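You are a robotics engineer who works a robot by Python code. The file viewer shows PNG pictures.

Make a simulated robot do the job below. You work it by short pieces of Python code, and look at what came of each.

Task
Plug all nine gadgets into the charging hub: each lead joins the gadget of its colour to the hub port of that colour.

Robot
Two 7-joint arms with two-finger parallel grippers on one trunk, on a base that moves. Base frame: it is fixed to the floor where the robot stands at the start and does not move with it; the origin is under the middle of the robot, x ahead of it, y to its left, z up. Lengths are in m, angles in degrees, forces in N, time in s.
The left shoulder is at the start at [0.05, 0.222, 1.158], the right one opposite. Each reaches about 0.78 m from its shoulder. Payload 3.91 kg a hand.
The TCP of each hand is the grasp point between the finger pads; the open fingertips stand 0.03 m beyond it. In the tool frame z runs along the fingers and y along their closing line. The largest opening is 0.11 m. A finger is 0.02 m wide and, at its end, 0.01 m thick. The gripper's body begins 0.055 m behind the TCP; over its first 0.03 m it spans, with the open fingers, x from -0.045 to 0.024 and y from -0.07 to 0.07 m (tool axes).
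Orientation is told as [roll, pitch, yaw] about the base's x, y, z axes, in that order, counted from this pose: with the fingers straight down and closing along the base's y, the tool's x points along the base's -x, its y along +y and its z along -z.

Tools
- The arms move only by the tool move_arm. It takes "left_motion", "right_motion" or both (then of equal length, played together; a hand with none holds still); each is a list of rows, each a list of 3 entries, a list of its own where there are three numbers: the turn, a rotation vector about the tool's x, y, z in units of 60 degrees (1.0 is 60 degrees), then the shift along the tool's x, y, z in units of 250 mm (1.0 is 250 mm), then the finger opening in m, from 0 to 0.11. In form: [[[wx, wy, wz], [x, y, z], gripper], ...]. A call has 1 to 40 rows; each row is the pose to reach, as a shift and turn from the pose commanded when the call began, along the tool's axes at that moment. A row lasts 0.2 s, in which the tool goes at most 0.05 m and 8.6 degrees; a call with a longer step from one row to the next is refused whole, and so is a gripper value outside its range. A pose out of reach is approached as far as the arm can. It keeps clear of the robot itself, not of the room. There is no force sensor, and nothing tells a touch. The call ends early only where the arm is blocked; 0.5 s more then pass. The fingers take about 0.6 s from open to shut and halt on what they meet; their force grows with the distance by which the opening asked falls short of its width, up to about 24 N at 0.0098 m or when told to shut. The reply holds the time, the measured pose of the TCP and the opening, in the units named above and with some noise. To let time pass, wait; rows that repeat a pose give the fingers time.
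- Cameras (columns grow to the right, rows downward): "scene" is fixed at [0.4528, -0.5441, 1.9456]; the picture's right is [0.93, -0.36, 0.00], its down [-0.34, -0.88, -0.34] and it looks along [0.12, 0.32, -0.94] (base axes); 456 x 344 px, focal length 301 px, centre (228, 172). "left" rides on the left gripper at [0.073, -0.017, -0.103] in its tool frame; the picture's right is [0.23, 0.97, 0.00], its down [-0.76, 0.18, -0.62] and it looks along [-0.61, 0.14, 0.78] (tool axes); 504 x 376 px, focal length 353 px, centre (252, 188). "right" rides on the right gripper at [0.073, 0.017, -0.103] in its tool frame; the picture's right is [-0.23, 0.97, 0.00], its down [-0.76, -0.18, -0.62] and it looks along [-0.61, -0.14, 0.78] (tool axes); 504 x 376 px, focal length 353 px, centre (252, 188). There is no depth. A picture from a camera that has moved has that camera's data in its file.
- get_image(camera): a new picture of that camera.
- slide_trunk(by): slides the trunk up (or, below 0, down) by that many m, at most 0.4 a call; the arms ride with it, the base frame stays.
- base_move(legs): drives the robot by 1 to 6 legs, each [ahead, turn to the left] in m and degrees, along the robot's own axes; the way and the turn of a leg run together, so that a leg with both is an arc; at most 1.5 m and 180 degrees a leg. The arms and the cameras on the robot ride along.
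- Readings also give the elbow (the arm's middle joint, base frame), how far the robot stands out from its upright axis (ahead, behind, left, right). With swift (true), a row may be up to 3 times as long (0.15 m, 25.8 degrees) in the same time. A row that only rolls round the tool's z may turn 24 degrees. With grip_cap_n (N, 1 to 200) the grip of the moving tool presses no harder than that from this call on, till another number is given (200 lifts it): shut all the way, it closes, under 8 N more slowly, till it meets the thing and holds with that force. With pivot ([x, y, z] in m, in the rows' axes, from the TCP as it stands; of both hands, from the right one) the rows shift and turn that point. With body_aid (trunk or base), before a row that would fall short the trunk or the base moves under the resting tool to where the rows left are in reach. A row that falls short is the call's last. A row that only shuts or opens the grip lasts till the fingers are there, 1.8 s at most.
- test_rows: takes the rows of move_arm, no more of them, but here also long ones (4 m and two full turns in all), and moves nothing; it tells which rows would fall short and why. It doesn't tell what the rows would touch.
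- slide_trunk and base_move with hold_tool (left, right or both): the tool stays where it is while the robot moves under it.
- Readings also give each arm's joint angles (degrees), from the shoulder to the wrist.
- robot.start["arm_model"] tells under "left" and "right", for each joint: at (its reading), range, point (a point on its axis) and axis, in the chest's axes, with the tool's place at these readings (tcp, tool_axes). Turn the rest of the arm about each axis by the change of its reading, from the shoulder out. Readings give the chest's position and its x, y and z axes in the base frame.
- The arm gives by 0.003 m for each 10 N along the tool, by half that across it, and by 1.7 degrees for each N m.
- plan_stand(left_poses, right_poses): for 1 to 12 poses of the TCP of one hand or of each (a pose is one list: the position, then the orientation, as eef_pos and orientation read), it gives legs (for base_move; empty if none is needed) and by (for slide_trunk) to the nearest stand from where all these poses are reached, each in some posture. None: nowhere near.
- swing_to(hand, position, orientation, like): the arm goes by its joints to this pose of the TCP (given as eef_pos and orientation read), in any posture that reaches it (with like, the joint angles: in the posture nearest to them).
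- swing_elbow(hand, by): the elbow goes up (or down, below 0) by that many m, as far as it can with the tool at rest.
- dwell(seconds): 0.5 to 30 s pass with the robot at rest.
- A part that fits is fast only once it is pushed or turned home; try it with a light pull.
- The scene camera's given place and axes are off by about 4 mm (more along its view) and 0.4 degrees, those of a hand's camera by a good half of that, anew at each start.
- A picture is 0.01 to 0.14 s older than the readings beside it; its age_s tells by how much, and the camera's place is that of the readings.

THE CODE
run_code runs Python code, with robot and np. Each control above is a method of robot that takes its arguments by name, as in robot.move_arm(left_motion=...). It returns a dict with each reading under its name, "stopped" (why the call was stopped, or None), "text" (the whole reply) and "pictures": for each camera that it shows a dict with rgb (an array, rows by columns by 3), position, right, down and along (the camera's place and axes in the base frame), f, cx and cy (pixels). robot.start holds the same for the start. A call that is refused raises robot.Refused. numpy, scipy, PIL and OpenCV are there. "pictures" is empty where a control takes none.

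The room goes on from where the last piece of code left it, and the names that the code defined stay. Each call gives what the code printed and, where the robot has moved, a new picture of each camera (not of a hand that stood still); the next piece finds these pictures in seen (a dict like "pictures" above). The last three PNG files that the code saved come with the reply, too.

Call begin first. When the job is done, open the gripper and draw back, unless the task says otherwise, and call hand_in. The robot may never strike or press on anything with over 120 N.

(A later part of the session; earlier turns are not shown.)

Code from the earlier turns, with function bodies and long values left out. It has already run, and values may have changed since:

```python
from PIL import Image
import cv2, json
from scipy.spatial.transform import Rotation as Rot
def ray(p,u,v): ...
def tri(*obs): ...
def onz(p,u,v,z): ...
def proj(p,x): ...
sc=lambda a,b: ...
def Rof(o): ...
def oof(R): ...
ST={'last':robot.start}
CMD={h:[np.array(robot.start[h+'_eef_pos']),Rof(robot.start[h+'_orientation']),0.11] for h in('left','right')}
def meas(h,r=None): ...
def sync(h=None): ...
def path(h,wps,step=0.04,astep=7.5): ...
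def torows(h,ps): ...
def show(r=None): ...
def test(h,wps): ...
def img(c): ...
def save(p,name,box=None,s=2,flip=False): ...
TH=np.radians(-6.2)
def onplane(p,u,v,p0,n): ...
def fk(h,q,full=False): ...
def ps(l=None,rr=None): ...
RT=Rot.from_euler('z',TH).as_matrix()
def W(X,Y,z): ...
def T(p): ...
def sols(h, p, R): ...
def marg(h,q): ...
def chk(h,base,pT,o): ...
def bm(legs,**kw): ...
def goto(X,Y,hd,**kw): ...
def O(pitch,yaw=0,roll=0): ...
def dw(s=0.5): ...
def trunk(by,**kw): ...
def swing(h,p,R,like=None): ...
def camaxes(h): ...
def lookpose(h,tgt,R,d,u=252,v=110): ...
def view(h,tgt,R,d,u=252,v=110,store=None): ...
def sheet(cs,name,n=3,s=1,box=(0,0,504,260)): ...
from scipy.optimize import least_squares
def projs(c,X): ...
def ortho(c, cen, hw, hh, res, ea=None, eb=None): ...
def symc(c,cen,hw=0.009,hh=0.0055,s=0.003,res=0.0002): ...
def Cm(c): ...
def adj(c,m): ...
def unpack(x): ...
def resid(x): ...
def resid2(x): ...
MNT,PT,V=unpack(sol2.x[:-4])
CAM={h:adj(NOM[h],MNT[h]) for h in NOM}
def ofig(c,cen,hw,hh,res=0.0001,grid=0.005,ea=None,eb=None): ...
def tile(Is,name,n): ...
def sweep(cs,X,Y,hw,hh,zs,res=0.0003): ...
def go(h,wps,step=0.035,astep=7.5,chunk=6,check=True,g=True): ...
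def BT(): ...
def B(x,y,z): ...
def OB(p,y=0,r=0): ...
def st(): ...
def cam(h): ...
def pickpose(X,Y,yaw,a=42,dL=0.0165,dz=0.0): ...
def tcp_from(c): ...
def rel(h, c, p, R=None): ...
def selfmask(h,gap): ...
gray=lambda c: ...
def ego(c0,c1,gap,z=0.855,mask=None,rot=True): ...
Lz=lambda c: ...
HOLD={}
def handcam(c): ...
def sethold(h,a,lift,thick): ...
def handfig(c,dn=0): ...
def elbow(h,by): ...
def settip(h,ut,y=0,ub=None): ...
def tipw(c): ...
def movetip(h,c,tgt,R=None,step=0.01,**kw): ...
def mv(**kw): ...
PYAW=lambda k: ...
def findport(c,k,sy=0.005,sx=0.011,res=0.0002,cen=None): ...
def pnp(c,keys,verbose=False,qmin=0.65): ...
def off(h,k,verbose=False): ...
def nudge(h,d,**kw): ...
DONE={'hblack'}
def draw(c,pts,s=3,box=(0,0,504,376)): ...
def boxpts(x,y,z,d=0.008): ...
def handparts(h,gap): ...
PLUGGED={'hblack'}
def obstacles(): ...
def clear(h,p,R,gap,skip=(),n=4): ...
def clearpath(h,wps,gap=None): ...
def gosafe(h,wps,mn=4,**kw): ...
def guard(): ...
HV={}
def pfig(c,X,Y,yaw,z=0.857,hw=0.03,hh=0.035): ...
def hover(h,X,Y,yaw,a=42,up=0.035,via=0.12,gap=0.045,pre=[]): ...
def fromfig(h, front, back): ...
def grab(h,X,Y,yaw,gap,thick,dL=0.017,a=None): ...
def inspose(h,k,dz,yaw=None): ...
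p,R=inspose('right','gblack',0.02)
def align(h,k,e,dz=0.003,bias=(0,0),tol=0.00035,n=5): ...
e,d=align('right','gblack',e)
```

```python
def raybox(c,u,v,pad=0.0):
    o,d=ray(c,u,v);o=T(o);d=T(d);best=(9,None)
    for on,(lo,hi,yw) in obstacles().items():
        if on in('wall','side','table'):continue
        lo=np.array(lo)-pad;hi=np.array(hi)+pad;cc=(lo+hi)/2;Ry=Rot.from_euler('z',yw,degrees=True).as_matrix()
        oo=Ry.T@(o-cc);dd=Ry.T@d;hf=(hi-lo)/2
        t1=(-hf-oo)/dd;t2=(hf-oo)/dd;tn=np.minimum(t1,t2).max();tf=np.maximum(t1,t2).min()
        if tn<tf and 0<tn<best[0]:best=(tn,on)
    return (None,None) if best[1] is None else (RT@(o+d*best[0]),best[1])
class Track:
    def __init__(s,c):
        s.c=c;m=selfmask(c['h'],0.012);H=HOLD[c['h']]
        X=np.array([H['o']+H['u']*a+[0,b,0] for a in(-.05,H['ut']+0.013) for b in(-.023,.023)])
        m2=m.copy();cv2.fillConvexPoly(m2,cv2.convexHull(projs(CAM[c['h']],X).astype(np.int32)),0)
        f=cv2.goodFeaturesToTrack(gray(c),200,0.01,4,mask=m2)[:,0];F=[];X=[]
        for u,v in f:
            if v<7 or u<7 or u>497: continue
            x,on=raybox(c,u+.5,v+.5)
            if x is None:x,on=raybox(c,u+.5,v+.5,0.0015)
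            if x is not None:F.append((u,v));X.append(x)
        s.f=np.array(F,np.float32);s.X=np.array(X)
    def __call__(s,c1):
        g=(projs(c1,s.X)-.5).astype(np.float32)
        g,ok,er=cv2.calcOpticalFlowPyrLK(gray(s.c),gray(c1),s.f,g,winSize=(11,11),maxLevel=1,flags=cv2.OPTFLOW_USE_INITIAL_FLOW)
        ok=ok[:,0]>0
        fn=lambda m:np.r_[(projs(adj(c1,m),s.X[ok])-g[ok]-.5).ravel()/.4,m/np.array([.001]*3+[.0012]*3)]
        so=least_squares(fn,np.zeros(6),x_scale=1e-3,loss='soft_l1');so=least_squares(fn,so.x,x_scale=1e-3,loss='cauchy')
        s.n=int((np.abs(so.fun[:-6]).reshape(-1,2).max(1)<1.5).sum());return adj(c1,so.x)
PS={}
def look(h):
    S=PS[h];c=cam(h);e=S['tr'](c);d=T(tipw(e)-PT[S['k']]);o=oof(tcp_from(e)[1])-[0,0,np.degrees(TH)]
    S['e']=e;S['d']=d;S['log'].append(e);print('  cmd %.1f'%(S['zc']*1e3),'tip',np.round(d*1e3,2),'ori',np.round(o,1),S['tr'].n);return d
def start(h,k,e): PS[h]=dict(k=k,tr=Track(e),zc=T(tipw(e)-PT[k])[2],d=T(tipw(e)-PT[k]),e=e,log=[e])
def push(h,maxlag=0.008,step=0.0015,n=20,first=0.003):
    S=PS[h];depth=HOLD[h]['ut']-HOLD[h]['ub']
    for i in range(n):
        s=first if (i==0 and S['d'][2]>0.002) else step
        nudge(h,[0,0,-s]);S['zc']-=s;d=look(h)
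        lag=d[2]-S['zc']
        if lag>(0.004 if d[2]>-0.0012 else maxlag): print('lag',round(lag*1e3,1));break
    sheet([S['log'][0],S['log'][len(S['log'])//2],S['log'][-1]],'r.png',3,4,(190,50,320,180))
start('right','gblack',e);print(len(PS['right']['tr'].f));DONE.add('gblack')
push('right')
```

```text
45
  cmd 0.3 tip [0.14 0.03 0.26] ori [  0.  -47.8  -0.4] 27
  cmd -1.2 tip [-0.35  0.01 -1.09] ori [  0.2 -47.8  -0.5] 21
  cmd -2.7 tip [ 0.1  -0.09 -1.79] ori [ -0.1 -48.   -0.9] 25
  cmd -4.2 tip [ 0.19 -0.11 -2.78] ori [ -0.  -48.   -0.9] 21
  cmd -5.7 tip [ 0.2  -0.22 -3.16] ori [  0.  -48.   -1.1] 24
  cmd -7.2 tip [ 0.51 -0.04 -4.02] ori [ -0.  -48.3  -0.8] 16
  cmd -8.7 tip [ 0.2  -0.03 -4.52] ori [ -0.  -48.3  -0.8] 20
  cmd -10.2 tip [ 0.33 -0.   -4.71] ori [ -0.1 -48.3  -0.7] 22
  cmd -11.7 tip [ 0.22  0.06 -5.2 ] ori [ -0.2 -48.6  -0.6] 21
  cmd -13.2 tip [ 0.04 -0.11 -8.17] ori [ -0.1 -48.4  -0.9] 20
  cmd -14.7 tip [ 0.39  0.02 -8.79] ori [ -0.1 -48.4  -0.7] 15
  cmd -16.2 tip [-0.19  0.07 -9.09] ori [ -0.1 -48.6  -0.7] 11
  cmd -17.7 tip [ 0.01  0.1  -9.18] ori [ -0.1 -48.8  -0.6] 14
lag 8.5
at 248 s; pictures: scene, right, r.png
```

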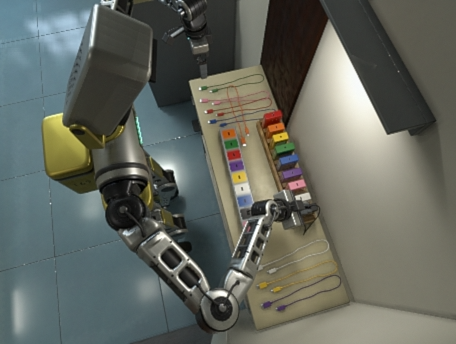

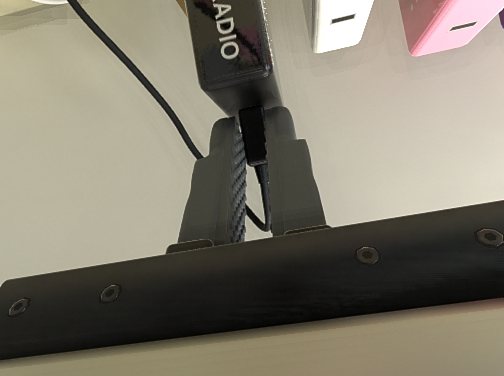

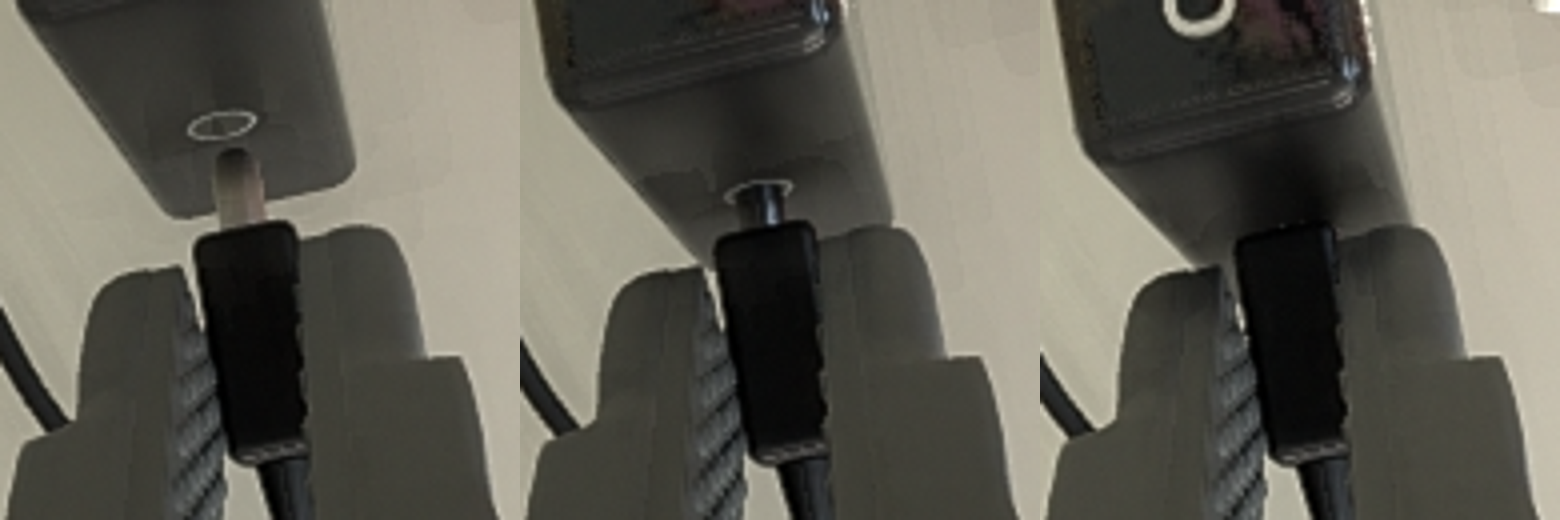

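```python
def release(h,gap,extra=0.0012):
    S=PS[h]
    if extra: nudge(h,[0,0,-extra]);S['zc']-=extra;look(h)
    up=S['d'][2]-S['zc']-0.0022;nudge(h,[0,0,up]);S['zc']+=up;look(h)
    mv(**{h:[(None,None,gap)]});dw();c1=cam(h)
    u=CMD[h][1][:,2].copy();u[2]=0;u/=np.linalg.norm(u)
    mv(**{h:[(CMD[h][0]-u*0.014+[0,0,0.006],)]},step=0.005);dw();c2=cam(h)
    go(h,[(CMD[h][0]-u*0.025+[0,0,0.025],)],step=0.012);PLUGGED.add(S['k']);DONE.add(S['k']);CHK[S['k']]=(c1,c2)
    sheet([c1,c2],'r.png',2,6,(190,50,320,180))
CHK={}
release('right',0.022)
e,o=pnp(CHK['gblack'][0],['gwhite','gpink','gpurple'],True)
```

```text
cmd -18.9 tip [ 0.3   0.04 -9.28] ori [ -0.2 -48.9  -0.6] 19
  cmd -11.5 tip [ 0.08 -0.2  -9.33] ori [ -0.1 -48.4  -1.1] 17
gwhite [3.2 0.3 0. ] 0.98
gpink [4.1 1.6 0. ] 0.96
at 253 s; pictures: scene, right, r.png
```

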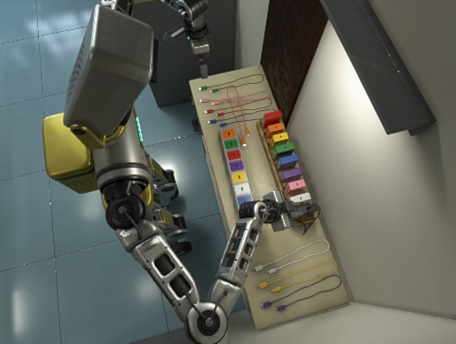

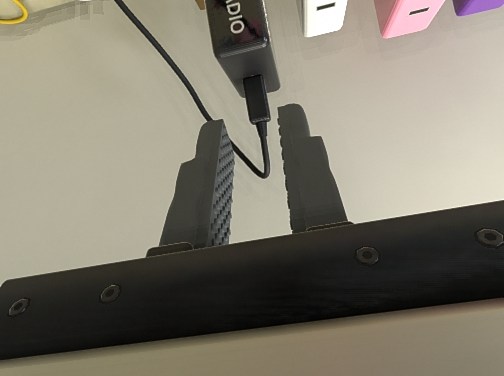

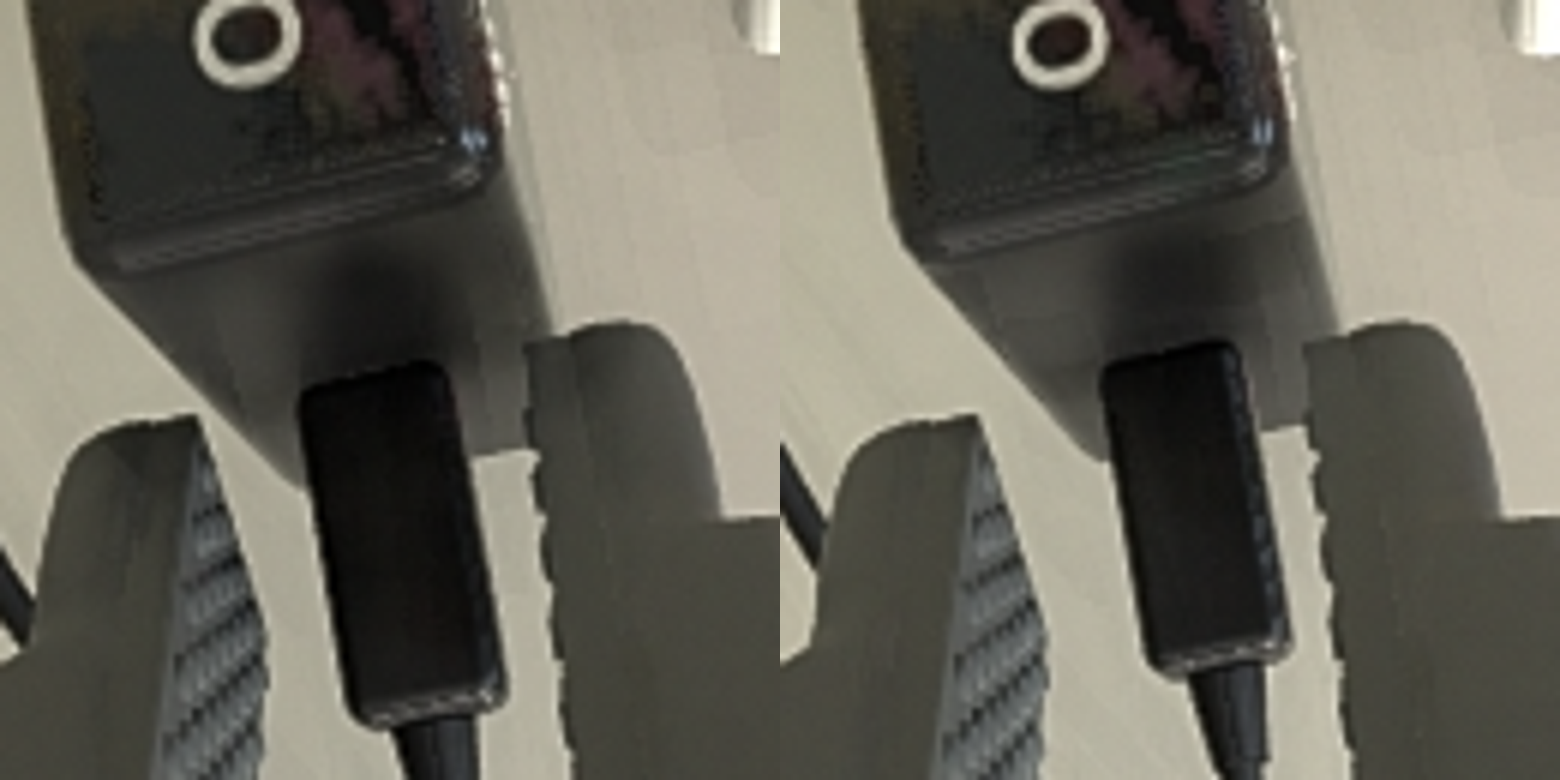

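```python
gosafe('right',[(W(0.70,-0.38,1.10),O(-25)),(W(0.66,-0.46,1.10),O(10),0.11)]);dw();c=cam('right');st()
def overview(c,X,Y,hw=0.16,hh=0.17,res=0.0003,name='o.png',z=0.857):
    I=ortho(c,W(X,Y,z),hw,hh,res).copy();H,Wd=I.shape[:2]
    for x in np.arange(0.4,1.0,0.02):
        for y in np.arange(-0.8,0.5,0.02):
            u=int(round(Wd//2-(y-Y)/res));v=int(round(H//2-(x-X)/res))
            if 0<=u<Wd and 0<=v<H:
                cv2.circle(I,(u,v),1,(0,255,255),-1)
                if round(x*100)%10==0 and round(y*100)%10==0: cv2.putText(I,'%.1f,%.1f'%(x,y),(u+2,v-2),0,0.4,(255,0,0),1);cv2.circle(I,(u,v),3,(255,0,0),-1)
    Image.fromarray(I).save(name)
overview(c,0.70,-0.50)
for nm,X,Y,yw in[('wA',0.610,-0.481,5),('wC',0.654,-0.503,6),('yA',0.607,-0.537,2),('yC',0.655,-0.563,4)]:
    p,R=pickpose(X,Y,yw);print(nm,test('right',[(p+[0,0,0.12],R),(p,R)]))
```

```text
left [0.5987 0.1807 1.17  ] [-0.2  0.3  0.2] 0.11 [119.6, 64.8, -97.2, 124.9, -68.1, 98.8, -119.0] elb [0.4438 0.4182 1.309 ]
right [ 0.6603 -0.4608  1.1006] [-0.1 10.  -0. ] 0.1098 [103.6, 73.4, -97.3, 98.4, 98.9, -104.0, 26.0] elb [ 0.4259 -0.5634  1.2591]
base [ 0.2724 -0.0649  0.3   ] chest z 1.2391 t 256.4
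wA every row is in reach
wC every row is in reach
yA every row is in reach
yC right hand would fall short: row 4 (row 4: joint 4 at its end (1 is at the shoulder); short by 0.03 m and 0.0 degrees; the last pose is in reach with the trunk moved by -0.05 m; with body_aid the robot looks for a place from which the rows are in reach)
at 256 s; pictures: scene, right, o.png
```

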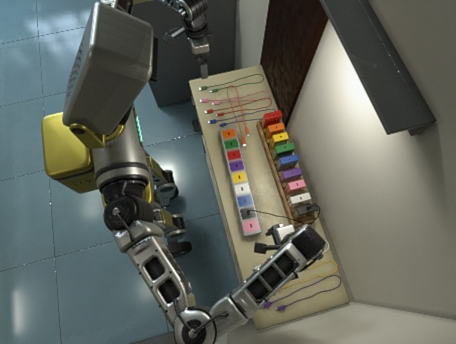

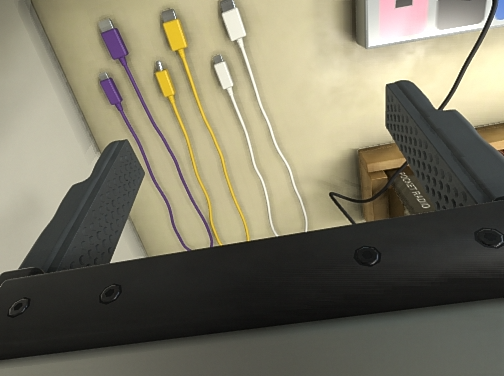

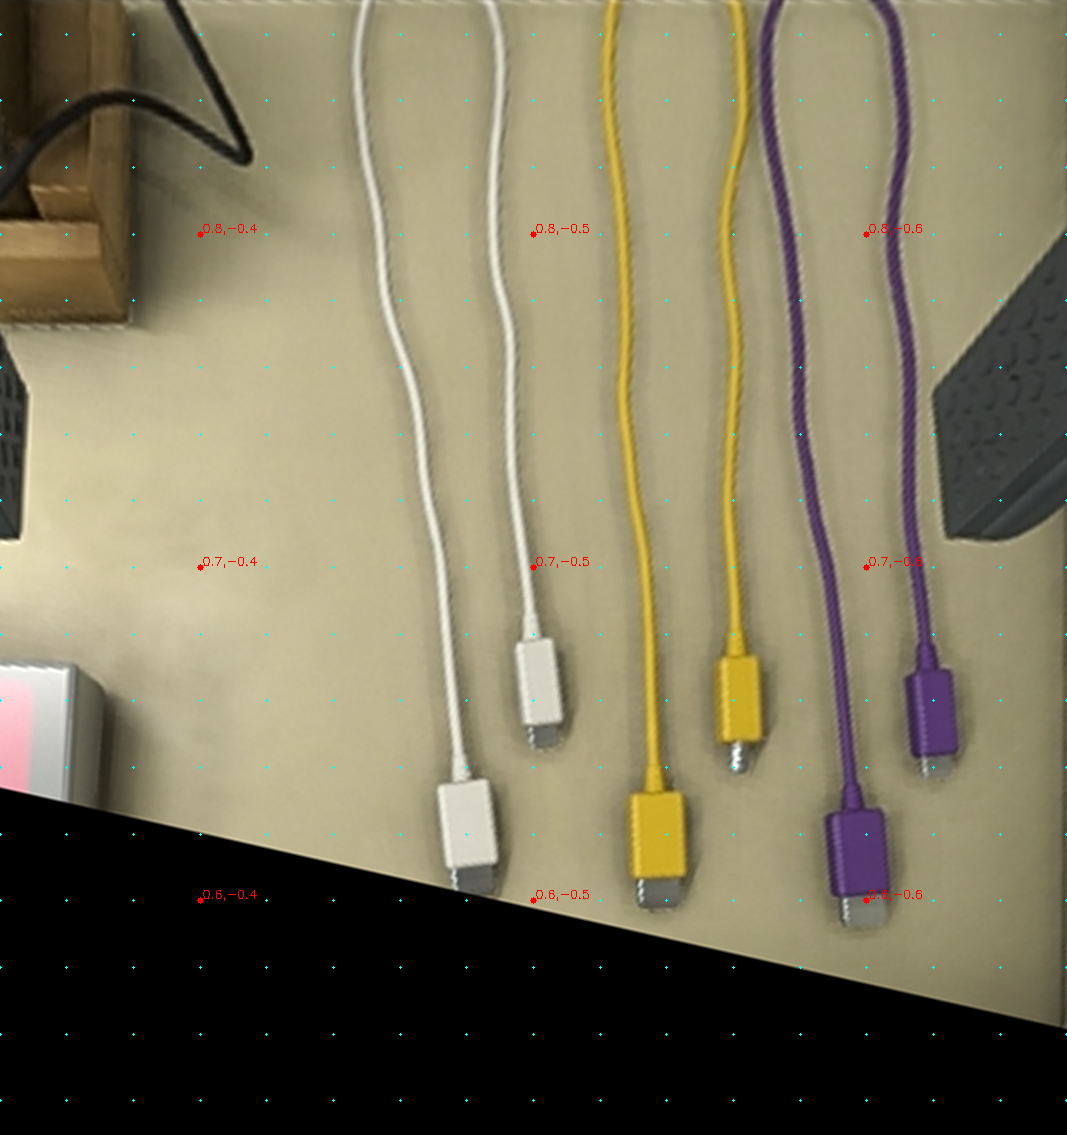

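```python
hover('right',0.610,-0.4815,4)
```

```text
grasp clearance [(38.4, 'box', 'table'), (42.4, 'rail', 'hub'), (53.2, 'rail', 'table'), (65.7, 'flange', 'wall')]
left [0.5987 0.1807 1.17  ] [-0.2  0.3  0.2] 0.11 [119.5, 64.8, -97.0, 124.9, -68.1, 98.9, -119.0] elb [0.4407 0.4198 1.308 ]
right [ 0.6396 -0.4812  0.912 ] [ 0.2 41.8  4.1] 0.045 [79.9, 51.7, -112.6, 64.8, 103.6, -101.2, 7.4] elb [ 0.5168 -0.5106  1.1918]
base [ 0.2724 -0.0649  0.3   ] chest z 1.2383 t 259.3
at 259 s; pictures: scene, right, o.png
```

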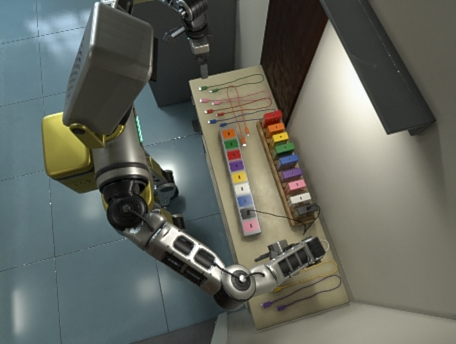

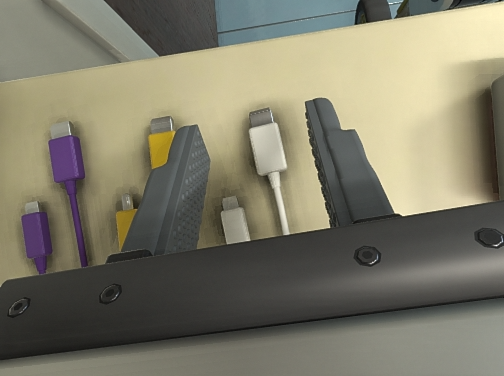

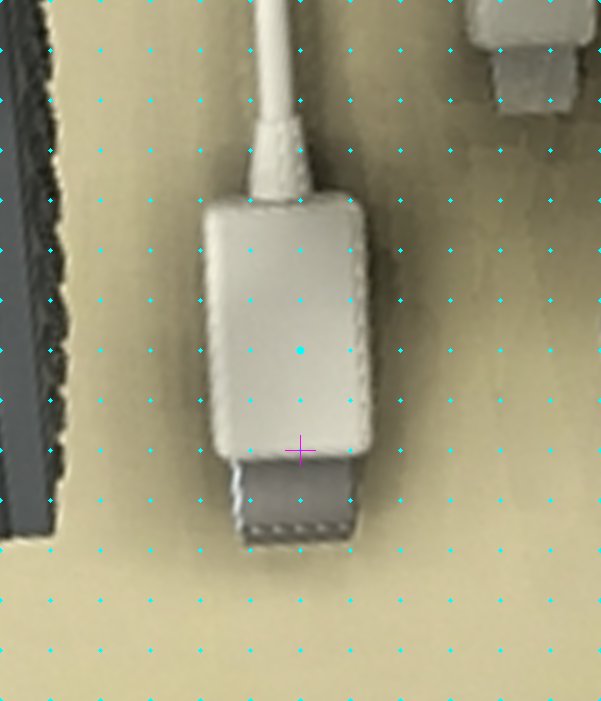

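```python
grab('right',*fromfig('right',(294,457),(285,200)),0.025,0.008,dL=0.017)
```

```text
0.6092598512805716 -0.480950291101465 6.005647371388564 [(38.4, 'box', 'table'), (38.8, 'rail', 'hub'), (53.2, 'rail', 'table'), (65.0, 'flange', 'gblack')]
descent [852.5 852.4 852. ] 58
gap 0.0148 lift 0.001308625409466857 a 42.07023989246959 ori [-0.5953 42.0671 -1.0079]
gap 0.0148
at 266 s; pictures: scene, right, o.png
```

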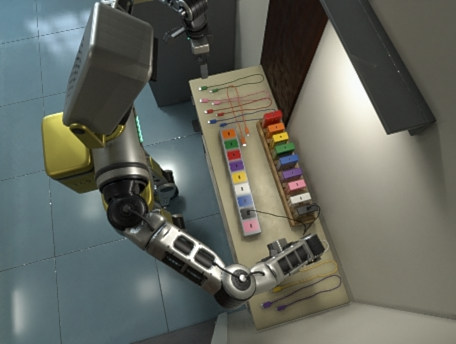

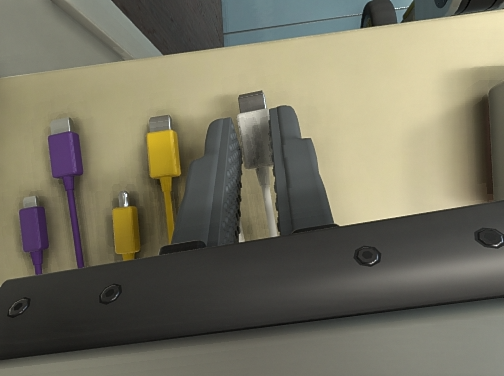

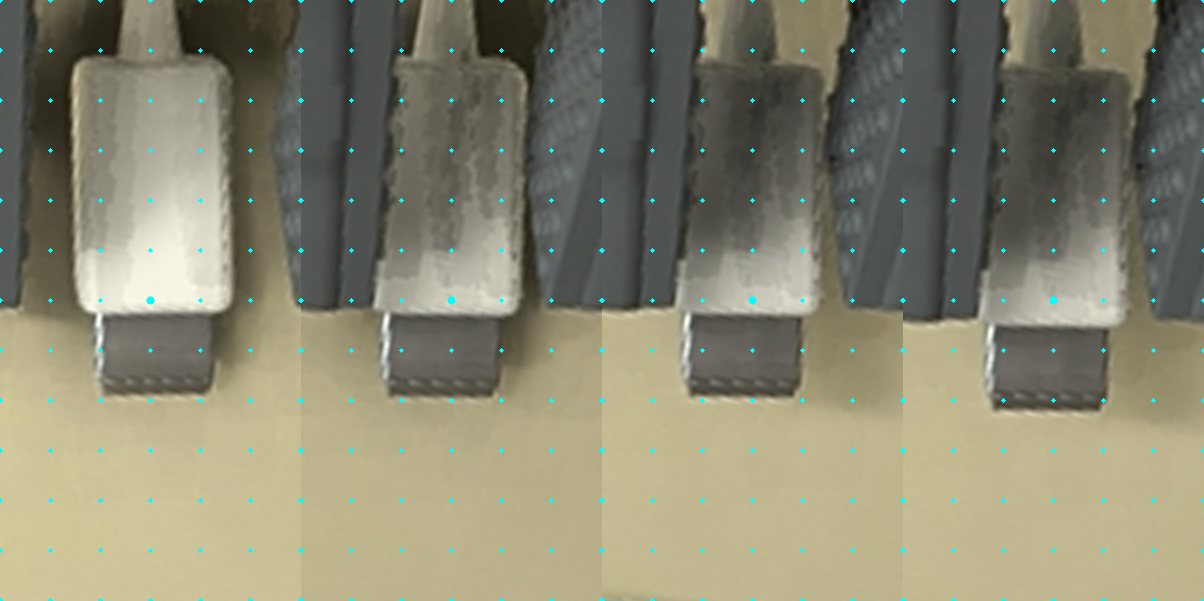

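```python
def touchgrip(h,gap,thick):
    dw();c0=cam(h);zl=Lz(c0)[2];slow=0;zs=[zl];pc=CMD[h][0].copy();dz=0
    for i in range(10):
        dz-=0.001;mv(**{h:[(pc+[0,0,dz],)]});e,n=ego(c0,cam(h),gap);z=Lz(e)[2];zs.append(z)
        slow=slow+1 if zl-z<0.0003 else 0;zl=z
        if (slow>=2 and z<0.8508 and i>=2) or slow>=4:break
    print('descent',np.round(np.array(zs)*1e3,1),n)
    if zl>0.8522: print('stopped high');raise RuntimeError('high')
    mv(**{h:[(pc+[0,0,dz+0.0022],)]});dw();g0=cam(h)
    mv(**{h:[(None,None,0.0)]});dw();g1=cam(h);e,n=ego(c0,g1,gap);lift=max(0,Lz(e)[2]-zl)
    Rg=tcp_from(e)[1];aa=np.degrees(np.arctan2(Rg[2,0],-Rg[2,2]));print('gap',ST['last'][h+'_finger_gap'],'lift',lift,'a',aa,'ori',oof(Rg))
    sethold(h,aa,lift,thick)
    go(h,[(CMD[h][0]+[0,0,0.03],)],step=0.01);dw();g2=cam(h);HOLD[h]['ref']=g2;print('gap',ST['last'][h+'_finger_gap'])
    tile([handfig(g0,thick/2),handfig(g1,thick/2),handfig(g2,thick/2),handfig(g2,0)],'o.png',4)
def grab(h,X,Y,yaw,gap,thick,dL=0.017,a=None):
    a=a or HV[h]['a'];p,R=pickpose(X,Y,yaw,a,dL);cl=clear(h,p,R,gap,skip=[('fing','table')]);print(np.round([X,Y,yaw],4),cl)
    if cl[0][0]<1: raise RuntimeError('clear')
    pc,Rc=rel(h,HV[h]['c'],p,R)
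    go(h,[(pc+[0,0,0.022],Rc,gap),(pc+[0,0,0.022],Rc,gap),(pc+[0,0,0.003],Rc)],step=0.01)
    touchgrip(h,gap,thick)
go('right',[(CMD['right'][0]-[0,0,0.0295],)],step=0.01);mv(right=[(None,None,0.025)]);dw()
nudge('right',[0.0008,0,0]);touchgrip('right',0.025,0.008)
```

```text
descent [854.8 853.7 852.7 851.5 850.9 850.5 849.9 849.9 849.9] 48
gap 0.0151 lift 0.0007097154566597652 a 42.125515315323035 ori [-0.13   42.1268 -0.6297]
gap 0.0151
at 275 s; pictures: scene, right, o.png
```

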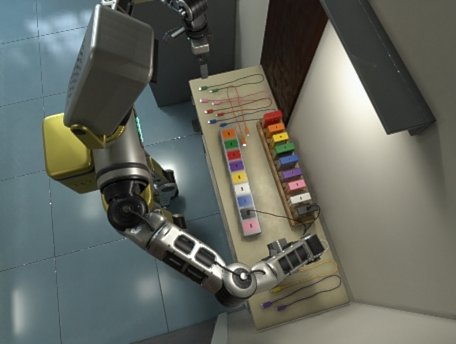

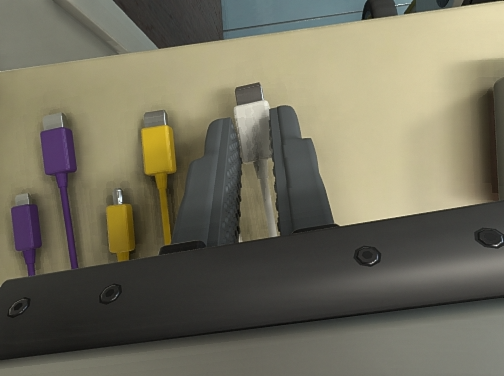

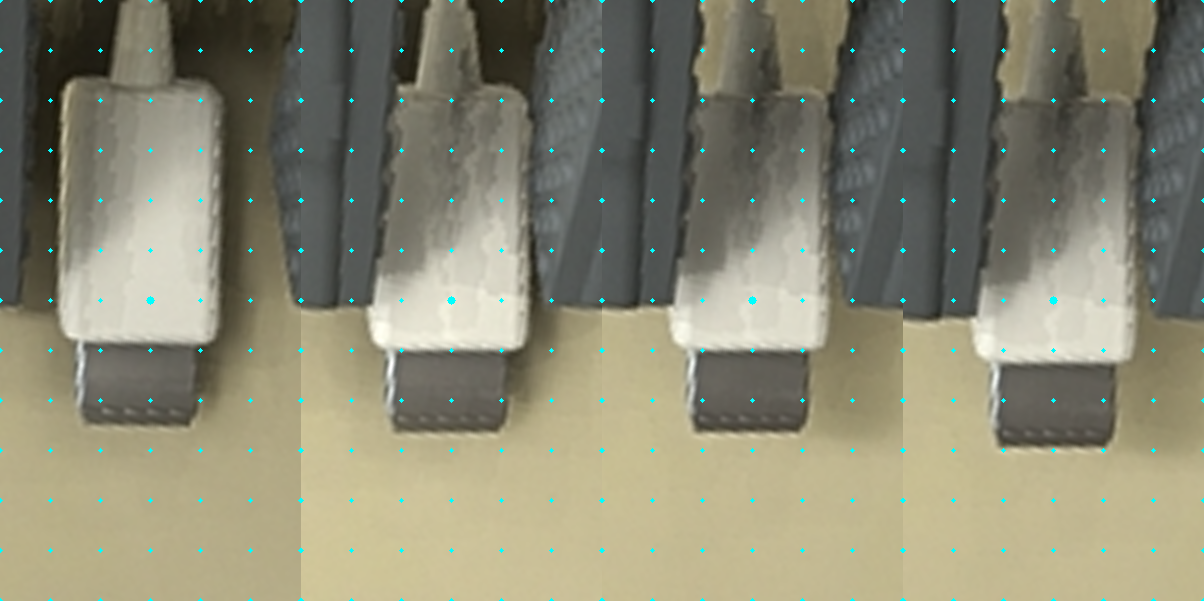

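```python
settip('right',0.0291,-0.0002,0.020)
def baseX(X,h,hd=0):
    b=BT();L=(X-b[0])/np.cos(np.radians(b[2]))
    if abs(L)>0.01 or abs(hd-b[2])>2: bm([[float(L),float(hd-b[2])]],**({'hold_tool':h} if h else {}))
def tohover(h,k,dz=0.012,pre=[]):
    p,R=inspose(h,k,dz);print('seated clearance',clear(h,*inspose(h,k,-0.009),0.024 if k[0]=='h' else 0.02))
    gosafe(h,pre+[(p+[0,0,0.03],R),(p,R)],step=0.03);dw();e,d=off(h,k,True)
    tile([handfig(HOLD[h]['ref']),handfig(e)],'o.png',2);st();return e
gosafe('right',[(W(0.63,-0.45,1.0),O(25,3)),(W(0.62,-0.33,1.04),O(0,0))])
baseX(0.13,'right')
e=tohover('right','hwhite',pre=[(W(0.62,-0.24,1.03),O(-30,-3))])
e,d=align('right','hwhite',e,bias=(-0.0002,0))
save(e,'r.png',(100,0,420,200),4,True)
```

```text
seated clearance [(5.9, 'fing', 'hub'), (45.9, 'fing', 'table'), (57.0, 'fing', 'plughblack'), (68.9, 'rail', 'plughblack')]
hpurple [-1.6 -1.6  0. ] 0.58
hyellow [-1.2 -1.4  0. ] 0.84
hwhite [-1.3 -1.6  0. ] 0.91
hblue [-0.8 -1.8  0. ] 0.8
  tip [ 1.41 -1.16 12.47] ori [  0.2 -47.8  -3.2] [('hyellow', 0.06), ('hwhite', 0.26), ('hblue', 0.13)]
left [0.4584 0.1776 1.1708] [-0.3  0.2 -0.1] 0.11 [119.4, 64.9, -97.1, 125.0, -68.3, 98.7, -119.0] elb [0.3044 0.4185 1.3081]
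right [ 0.6184 -0.2001  0.9452] [  0.3 -47.8  -3.3] 0.0151 [76.4, 38.0, -108.4, 113.1, 17.8, -72.3, 101.1] elb [ 0.4161 -0.4533  1.1768]
base [ 0.1277 -0.0675  0.1   ] chest z 1.2404 t 284.7
  tip [-0.53  0.28  3.76] ori [ -0.1 -47.8  -3.2] [('hpurple', 0.08), ('hyellow', 0.22), ('hwhite', 0.22), ('hblue', 0.07)]
  tip [ 0.48 -0.13  2.65] ori [ -0.1 -47.7  -3.2] [('hpurple', 0.07), ('hyellow', 0.2), ('hwhite', 0.16), ('hblue', 0.06)]
  tip [-0.62  0.28  2.59] ori [ -0.1 -47.8  -3.3] [('hpurple', 0.04), ('hyellow', 0.24), ('hwhite', 0.42), ('hblue', 0.05)]
  tip [ 0.46 -0.09  3.6 ] ori [ -0.1 -47.8  -3.3] [('hpurple', 0.07), ('hyellow', 0.21), ('hwhite', 0.22), ('hblue', 0.08)]
  tip [-0.78 -0.91  2.49] ori [ -0.1 -47.8  -3.2] [('hpurple', 0.04), ('hyellow', 0.24), ('hwhite', 0.59), ('hblue', 0.09)]
  tip [-0.57  0.19  2.45] ori [ -0.1 -47.8  -3.3] [('hpurple', 0.05), ('hyellow', 0.25), ('hwhite', 0.51), ('hblue', 0.06)]
at 291 s; pictures: scene, right, left, o.png, r.png
```

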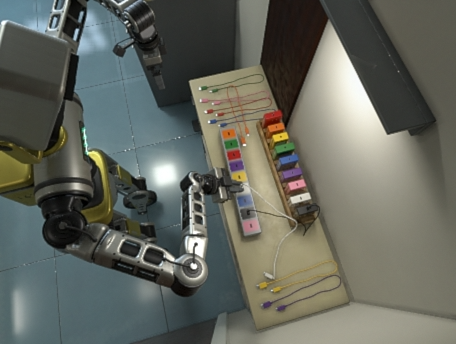

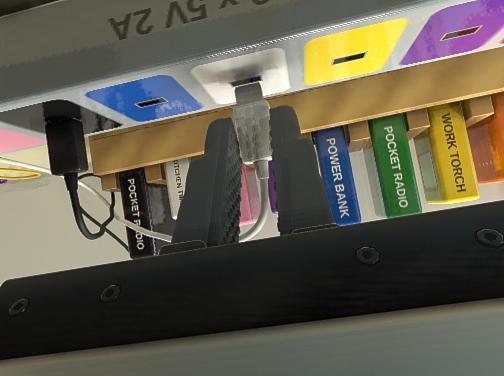

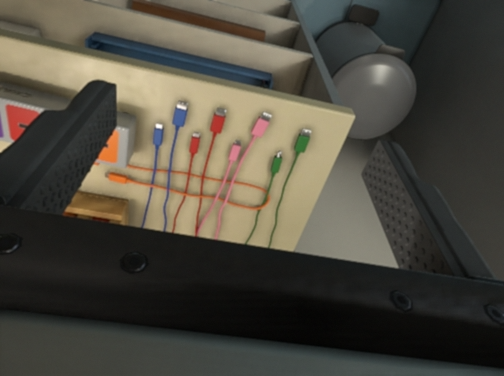

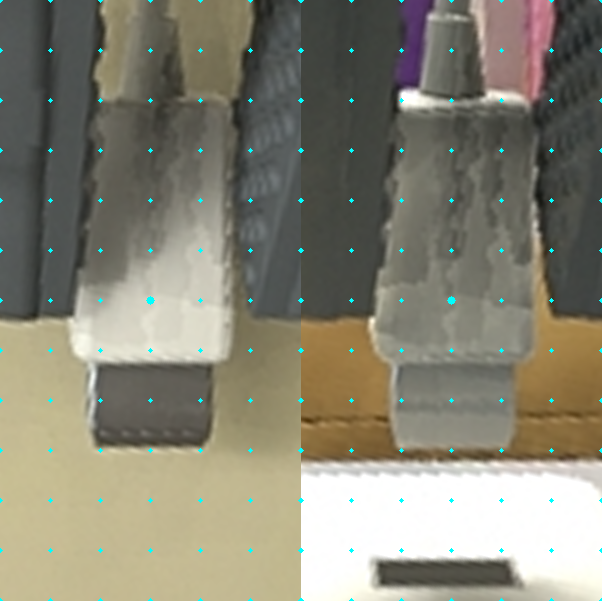

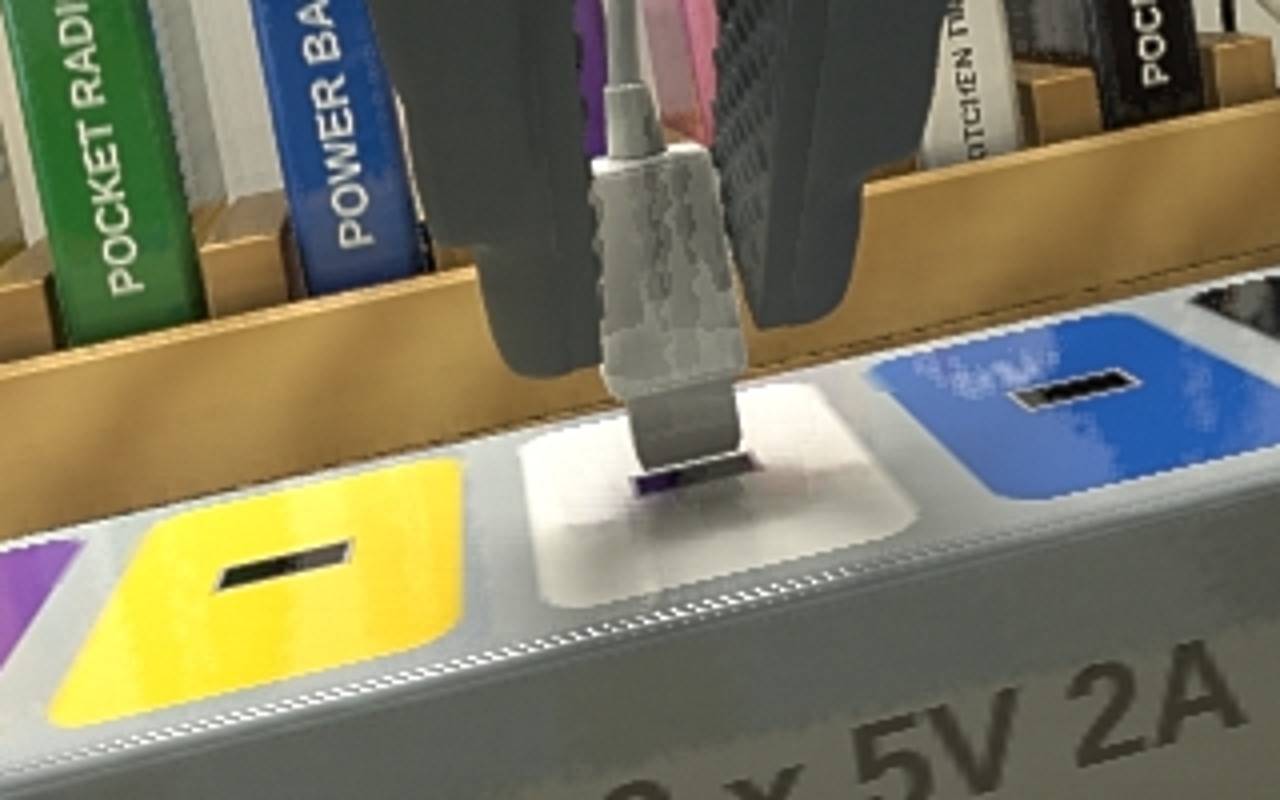

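```python
def align(h,k,e,dz=0.003,bias=(0,0),tol=0.0005,n=6):
    R=inspose(h,k,0)[1];b=np.array([bias[0],bias[1],dz])
    movetip(h,e,PT[k]+RT@(b+[0,0,0.001]),R,step=0.004);dw();e,d=off(h,k)
    for i in range(n):
        er=d-b
        if np.hypot(er[0],er[1])<tol and er[2]<0.0015:break
        nudge(h,[-0.65*er[0],-0.65*er[1],-0.6*np.clip(er[2],0,0.002)]);dw();e,d=off(h,k)
    return e,d
start('right','hwhite',e);push('right',0.0085)
```

```text
cmd -0.6 tip [ 0.37 -0.36  0.89] ori [ -0.2 -47.8  -3.3] 126
  cmd -2.1 tip [ 0.47 -0.05 -0.59] ori [ -0.2 -47.9  -3.3] 113
  cmd -3.6 tip [ 0.42  0.1  -1.64] ori [ -0.2 -48.   -3.3] 114
  cmd -5.1 tip [ 0.37 -0.06 -2.11] ori [ -0.1 -48.2  -3.3] 107
  cmd -6.6 tip [ 0.38 -0.07 -2.66] ori [ -0.2 -48.4  -3.3] 127
  cmd -8.1 tip [ 0.39 -0.12 -3.49] ori [ -0.2 -48.5  -3.3] 107
  cmd -9.6 tip [ 0.49 -0.01 -4.33] ori [ -0.4 -48.6  -3.3] 103
  cmd -11.1 tip [ 0.48 -0.15 -4.81] ori [ -0.4 -48.6  -3.3] 102
  cmd -12.6 tip [ 0.45 -0.17 -8.86] ori [ -0.1 -48.4  -3.4] 86
  cmd -14.1 tip [ 0.45 -0.16 -8.91] ori [ -0.2 -48.4  -3.4] 92
  cmd -15.6 tip [ 0.56 -0.31 -8.96] ori [ -0.1 -48.5  -3.3] 90
  cmd -17.1 tip [ 0.57 -0.23 -8.96] ori [ -0.1 -48.7  -3.3] 86
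  cmd -18.6 tip [ 0.54 -0.01 -9.05] ori [ -0.3 -48.9  -3.4] 91
lag 9.5
at 297 s; pictures: scene, right, r.png
```

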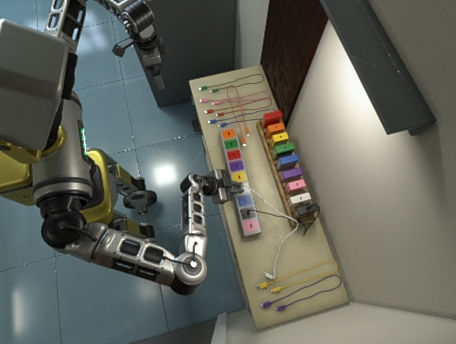

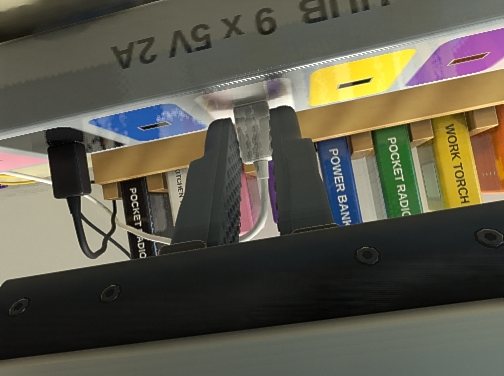

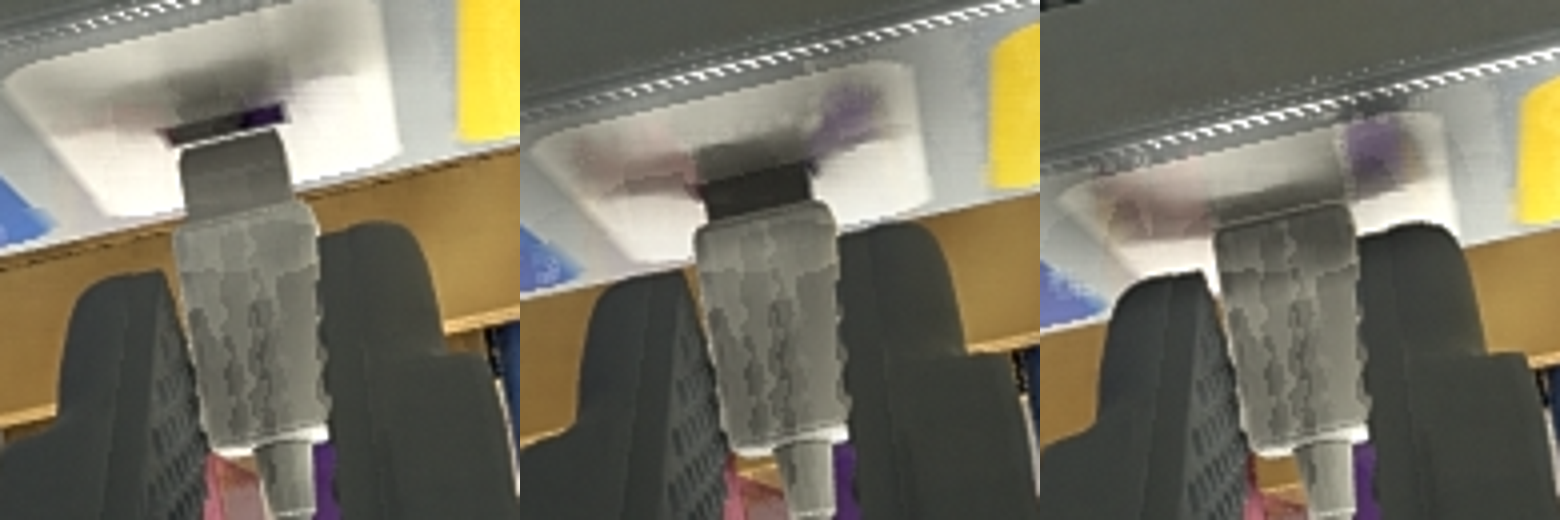

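```python
release('right',0.026,0)
gosafe('right',[(W(0.58,-0.22,1.04),O(-35)),(W(0.60,-0.36,1.08),O(0))])
baseX(0.268,'right')
gosafe('right',[(W(0.64,-0.47,1.08),O(12),0.11)]);dw();c=cam('right');overview(c,0.70,-0.50);st()
```

```text
cmd -11.3 tip [ 0.45  0.   -9.04] ori [ -0.4 -48.7  -3.4] 87
left [0.5988 0.1766 1.1696] [-0.3  0.2 -0.5] 0.11 [118.8, 65.0, -97.0, 125.3, -68.7, 98.4, -118.9] elb [0.4453 0.415  1.3104]
right [ 0.6404 -0.4678  1.0817] [ 0.1 12.  -0.2] 0.11 [97.9, 75.1, -94.7, 100.1, 97.7, -103.4, 25.4] elb [ 0.411  -0.5717  1.2543]
base [ 0.2685 -0.0689 -0.1   ] chest z 1.2423 t 309.0
at 309 s; pictures: scene, right, left, r.png, o.png
```

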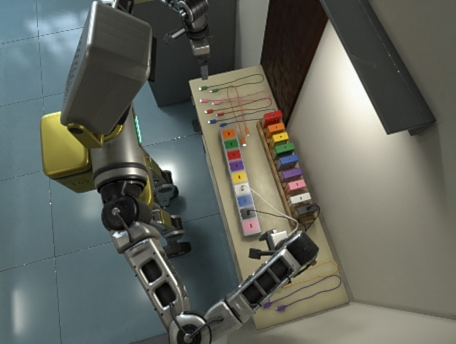

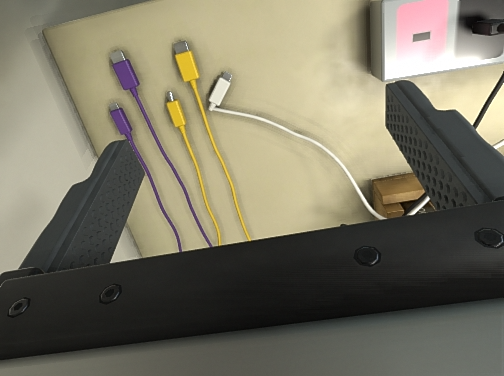

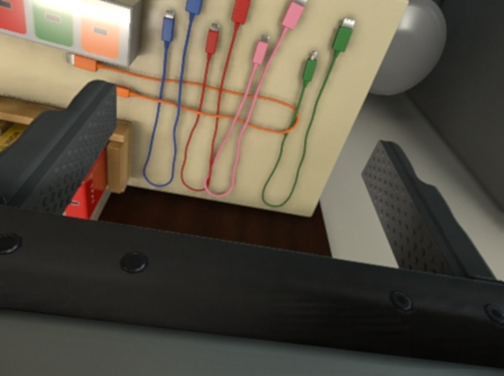

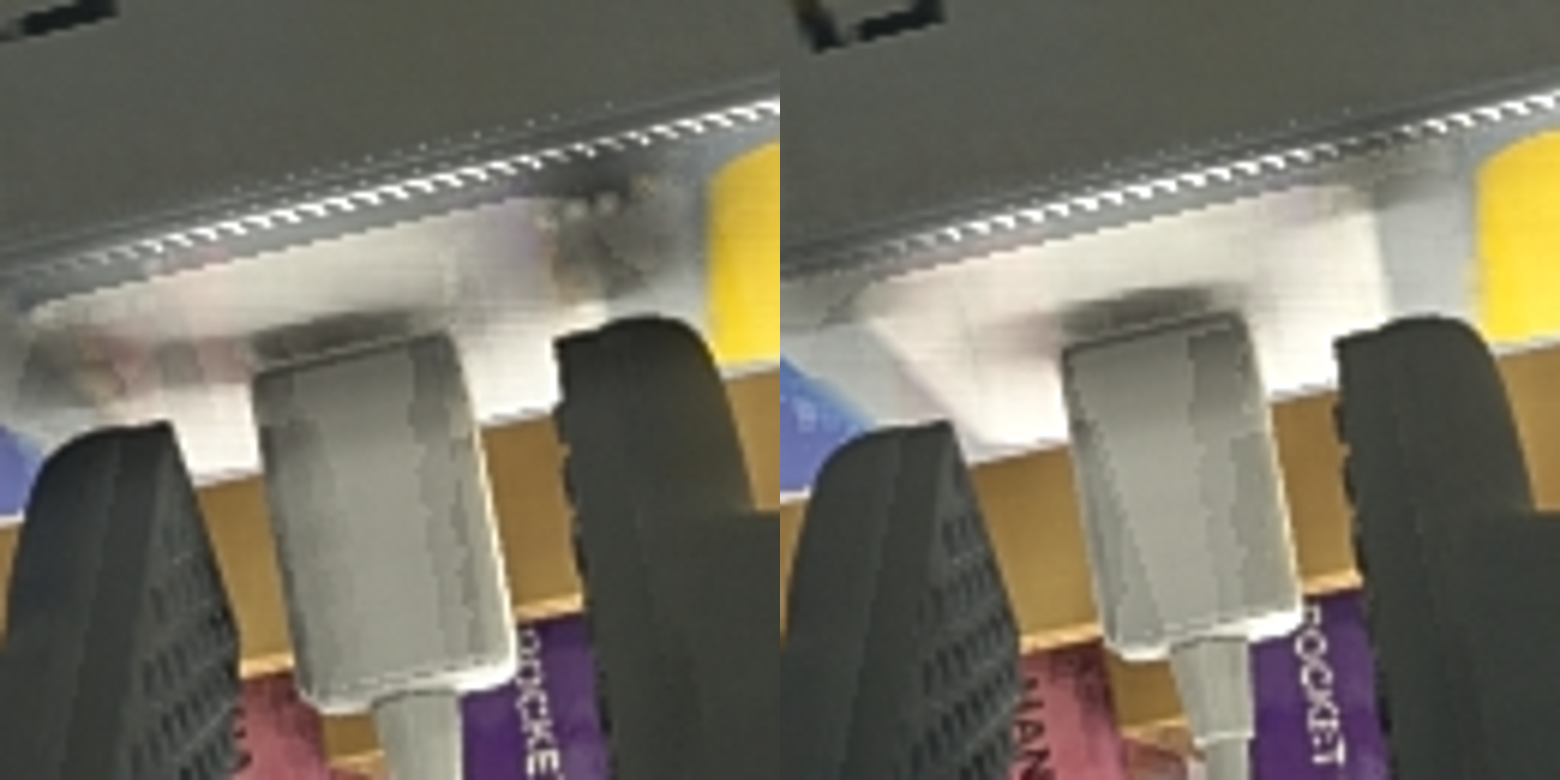

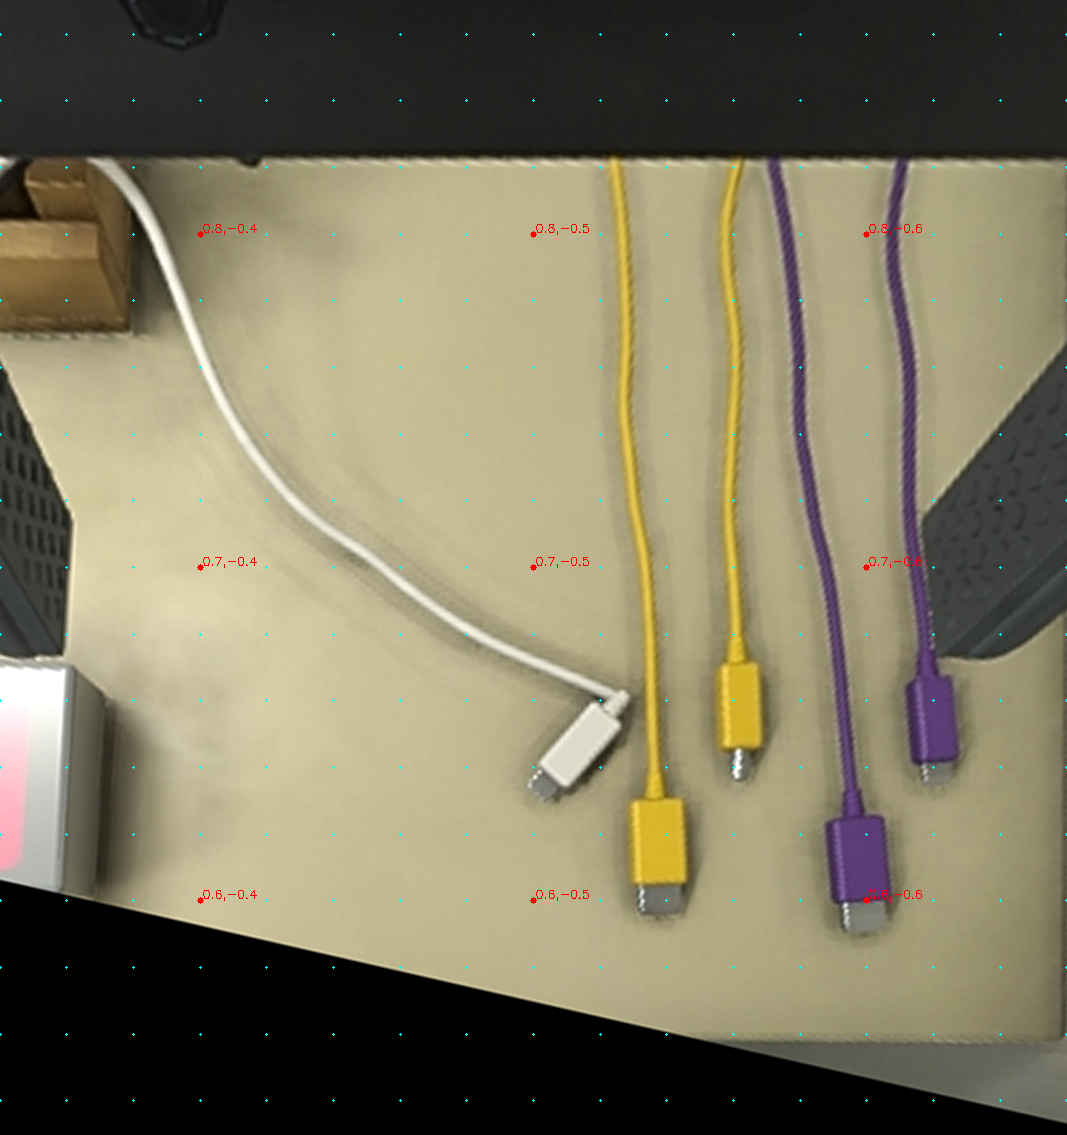

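```python
hover('right',0.637,-0.506,-43,a=12,via=0.1)
```

```text
grasp clearance [(64.7, 'rail', 'side'), (67.0, 'flange', 'side'), (71.8, 'box', 'side'), (75.1, 'box', 'table')]
left [0.5987 0.1766 1.1696] [-0.3  0.2 -0.5] 0.11 [118.8, 65.0, -97.0, 125.3, -68.7, 98.4, -118.9] elb [0.4453 0.415  1.3104]
right [ 0.6494 -0.5148  0.9178] [ -0.1  12.1 -43.2] 0.0447 [80.8, 73.6, -105.1, 83.6, 100.1, -73.5, 49.6] elb [ 0.4152 -0.5675  1.2213]
base [ 0.2685 -0.0689 -0.1   ] chest z 1.2424 t 311.9
at 312 s; pictures: scene, right, o.png
```

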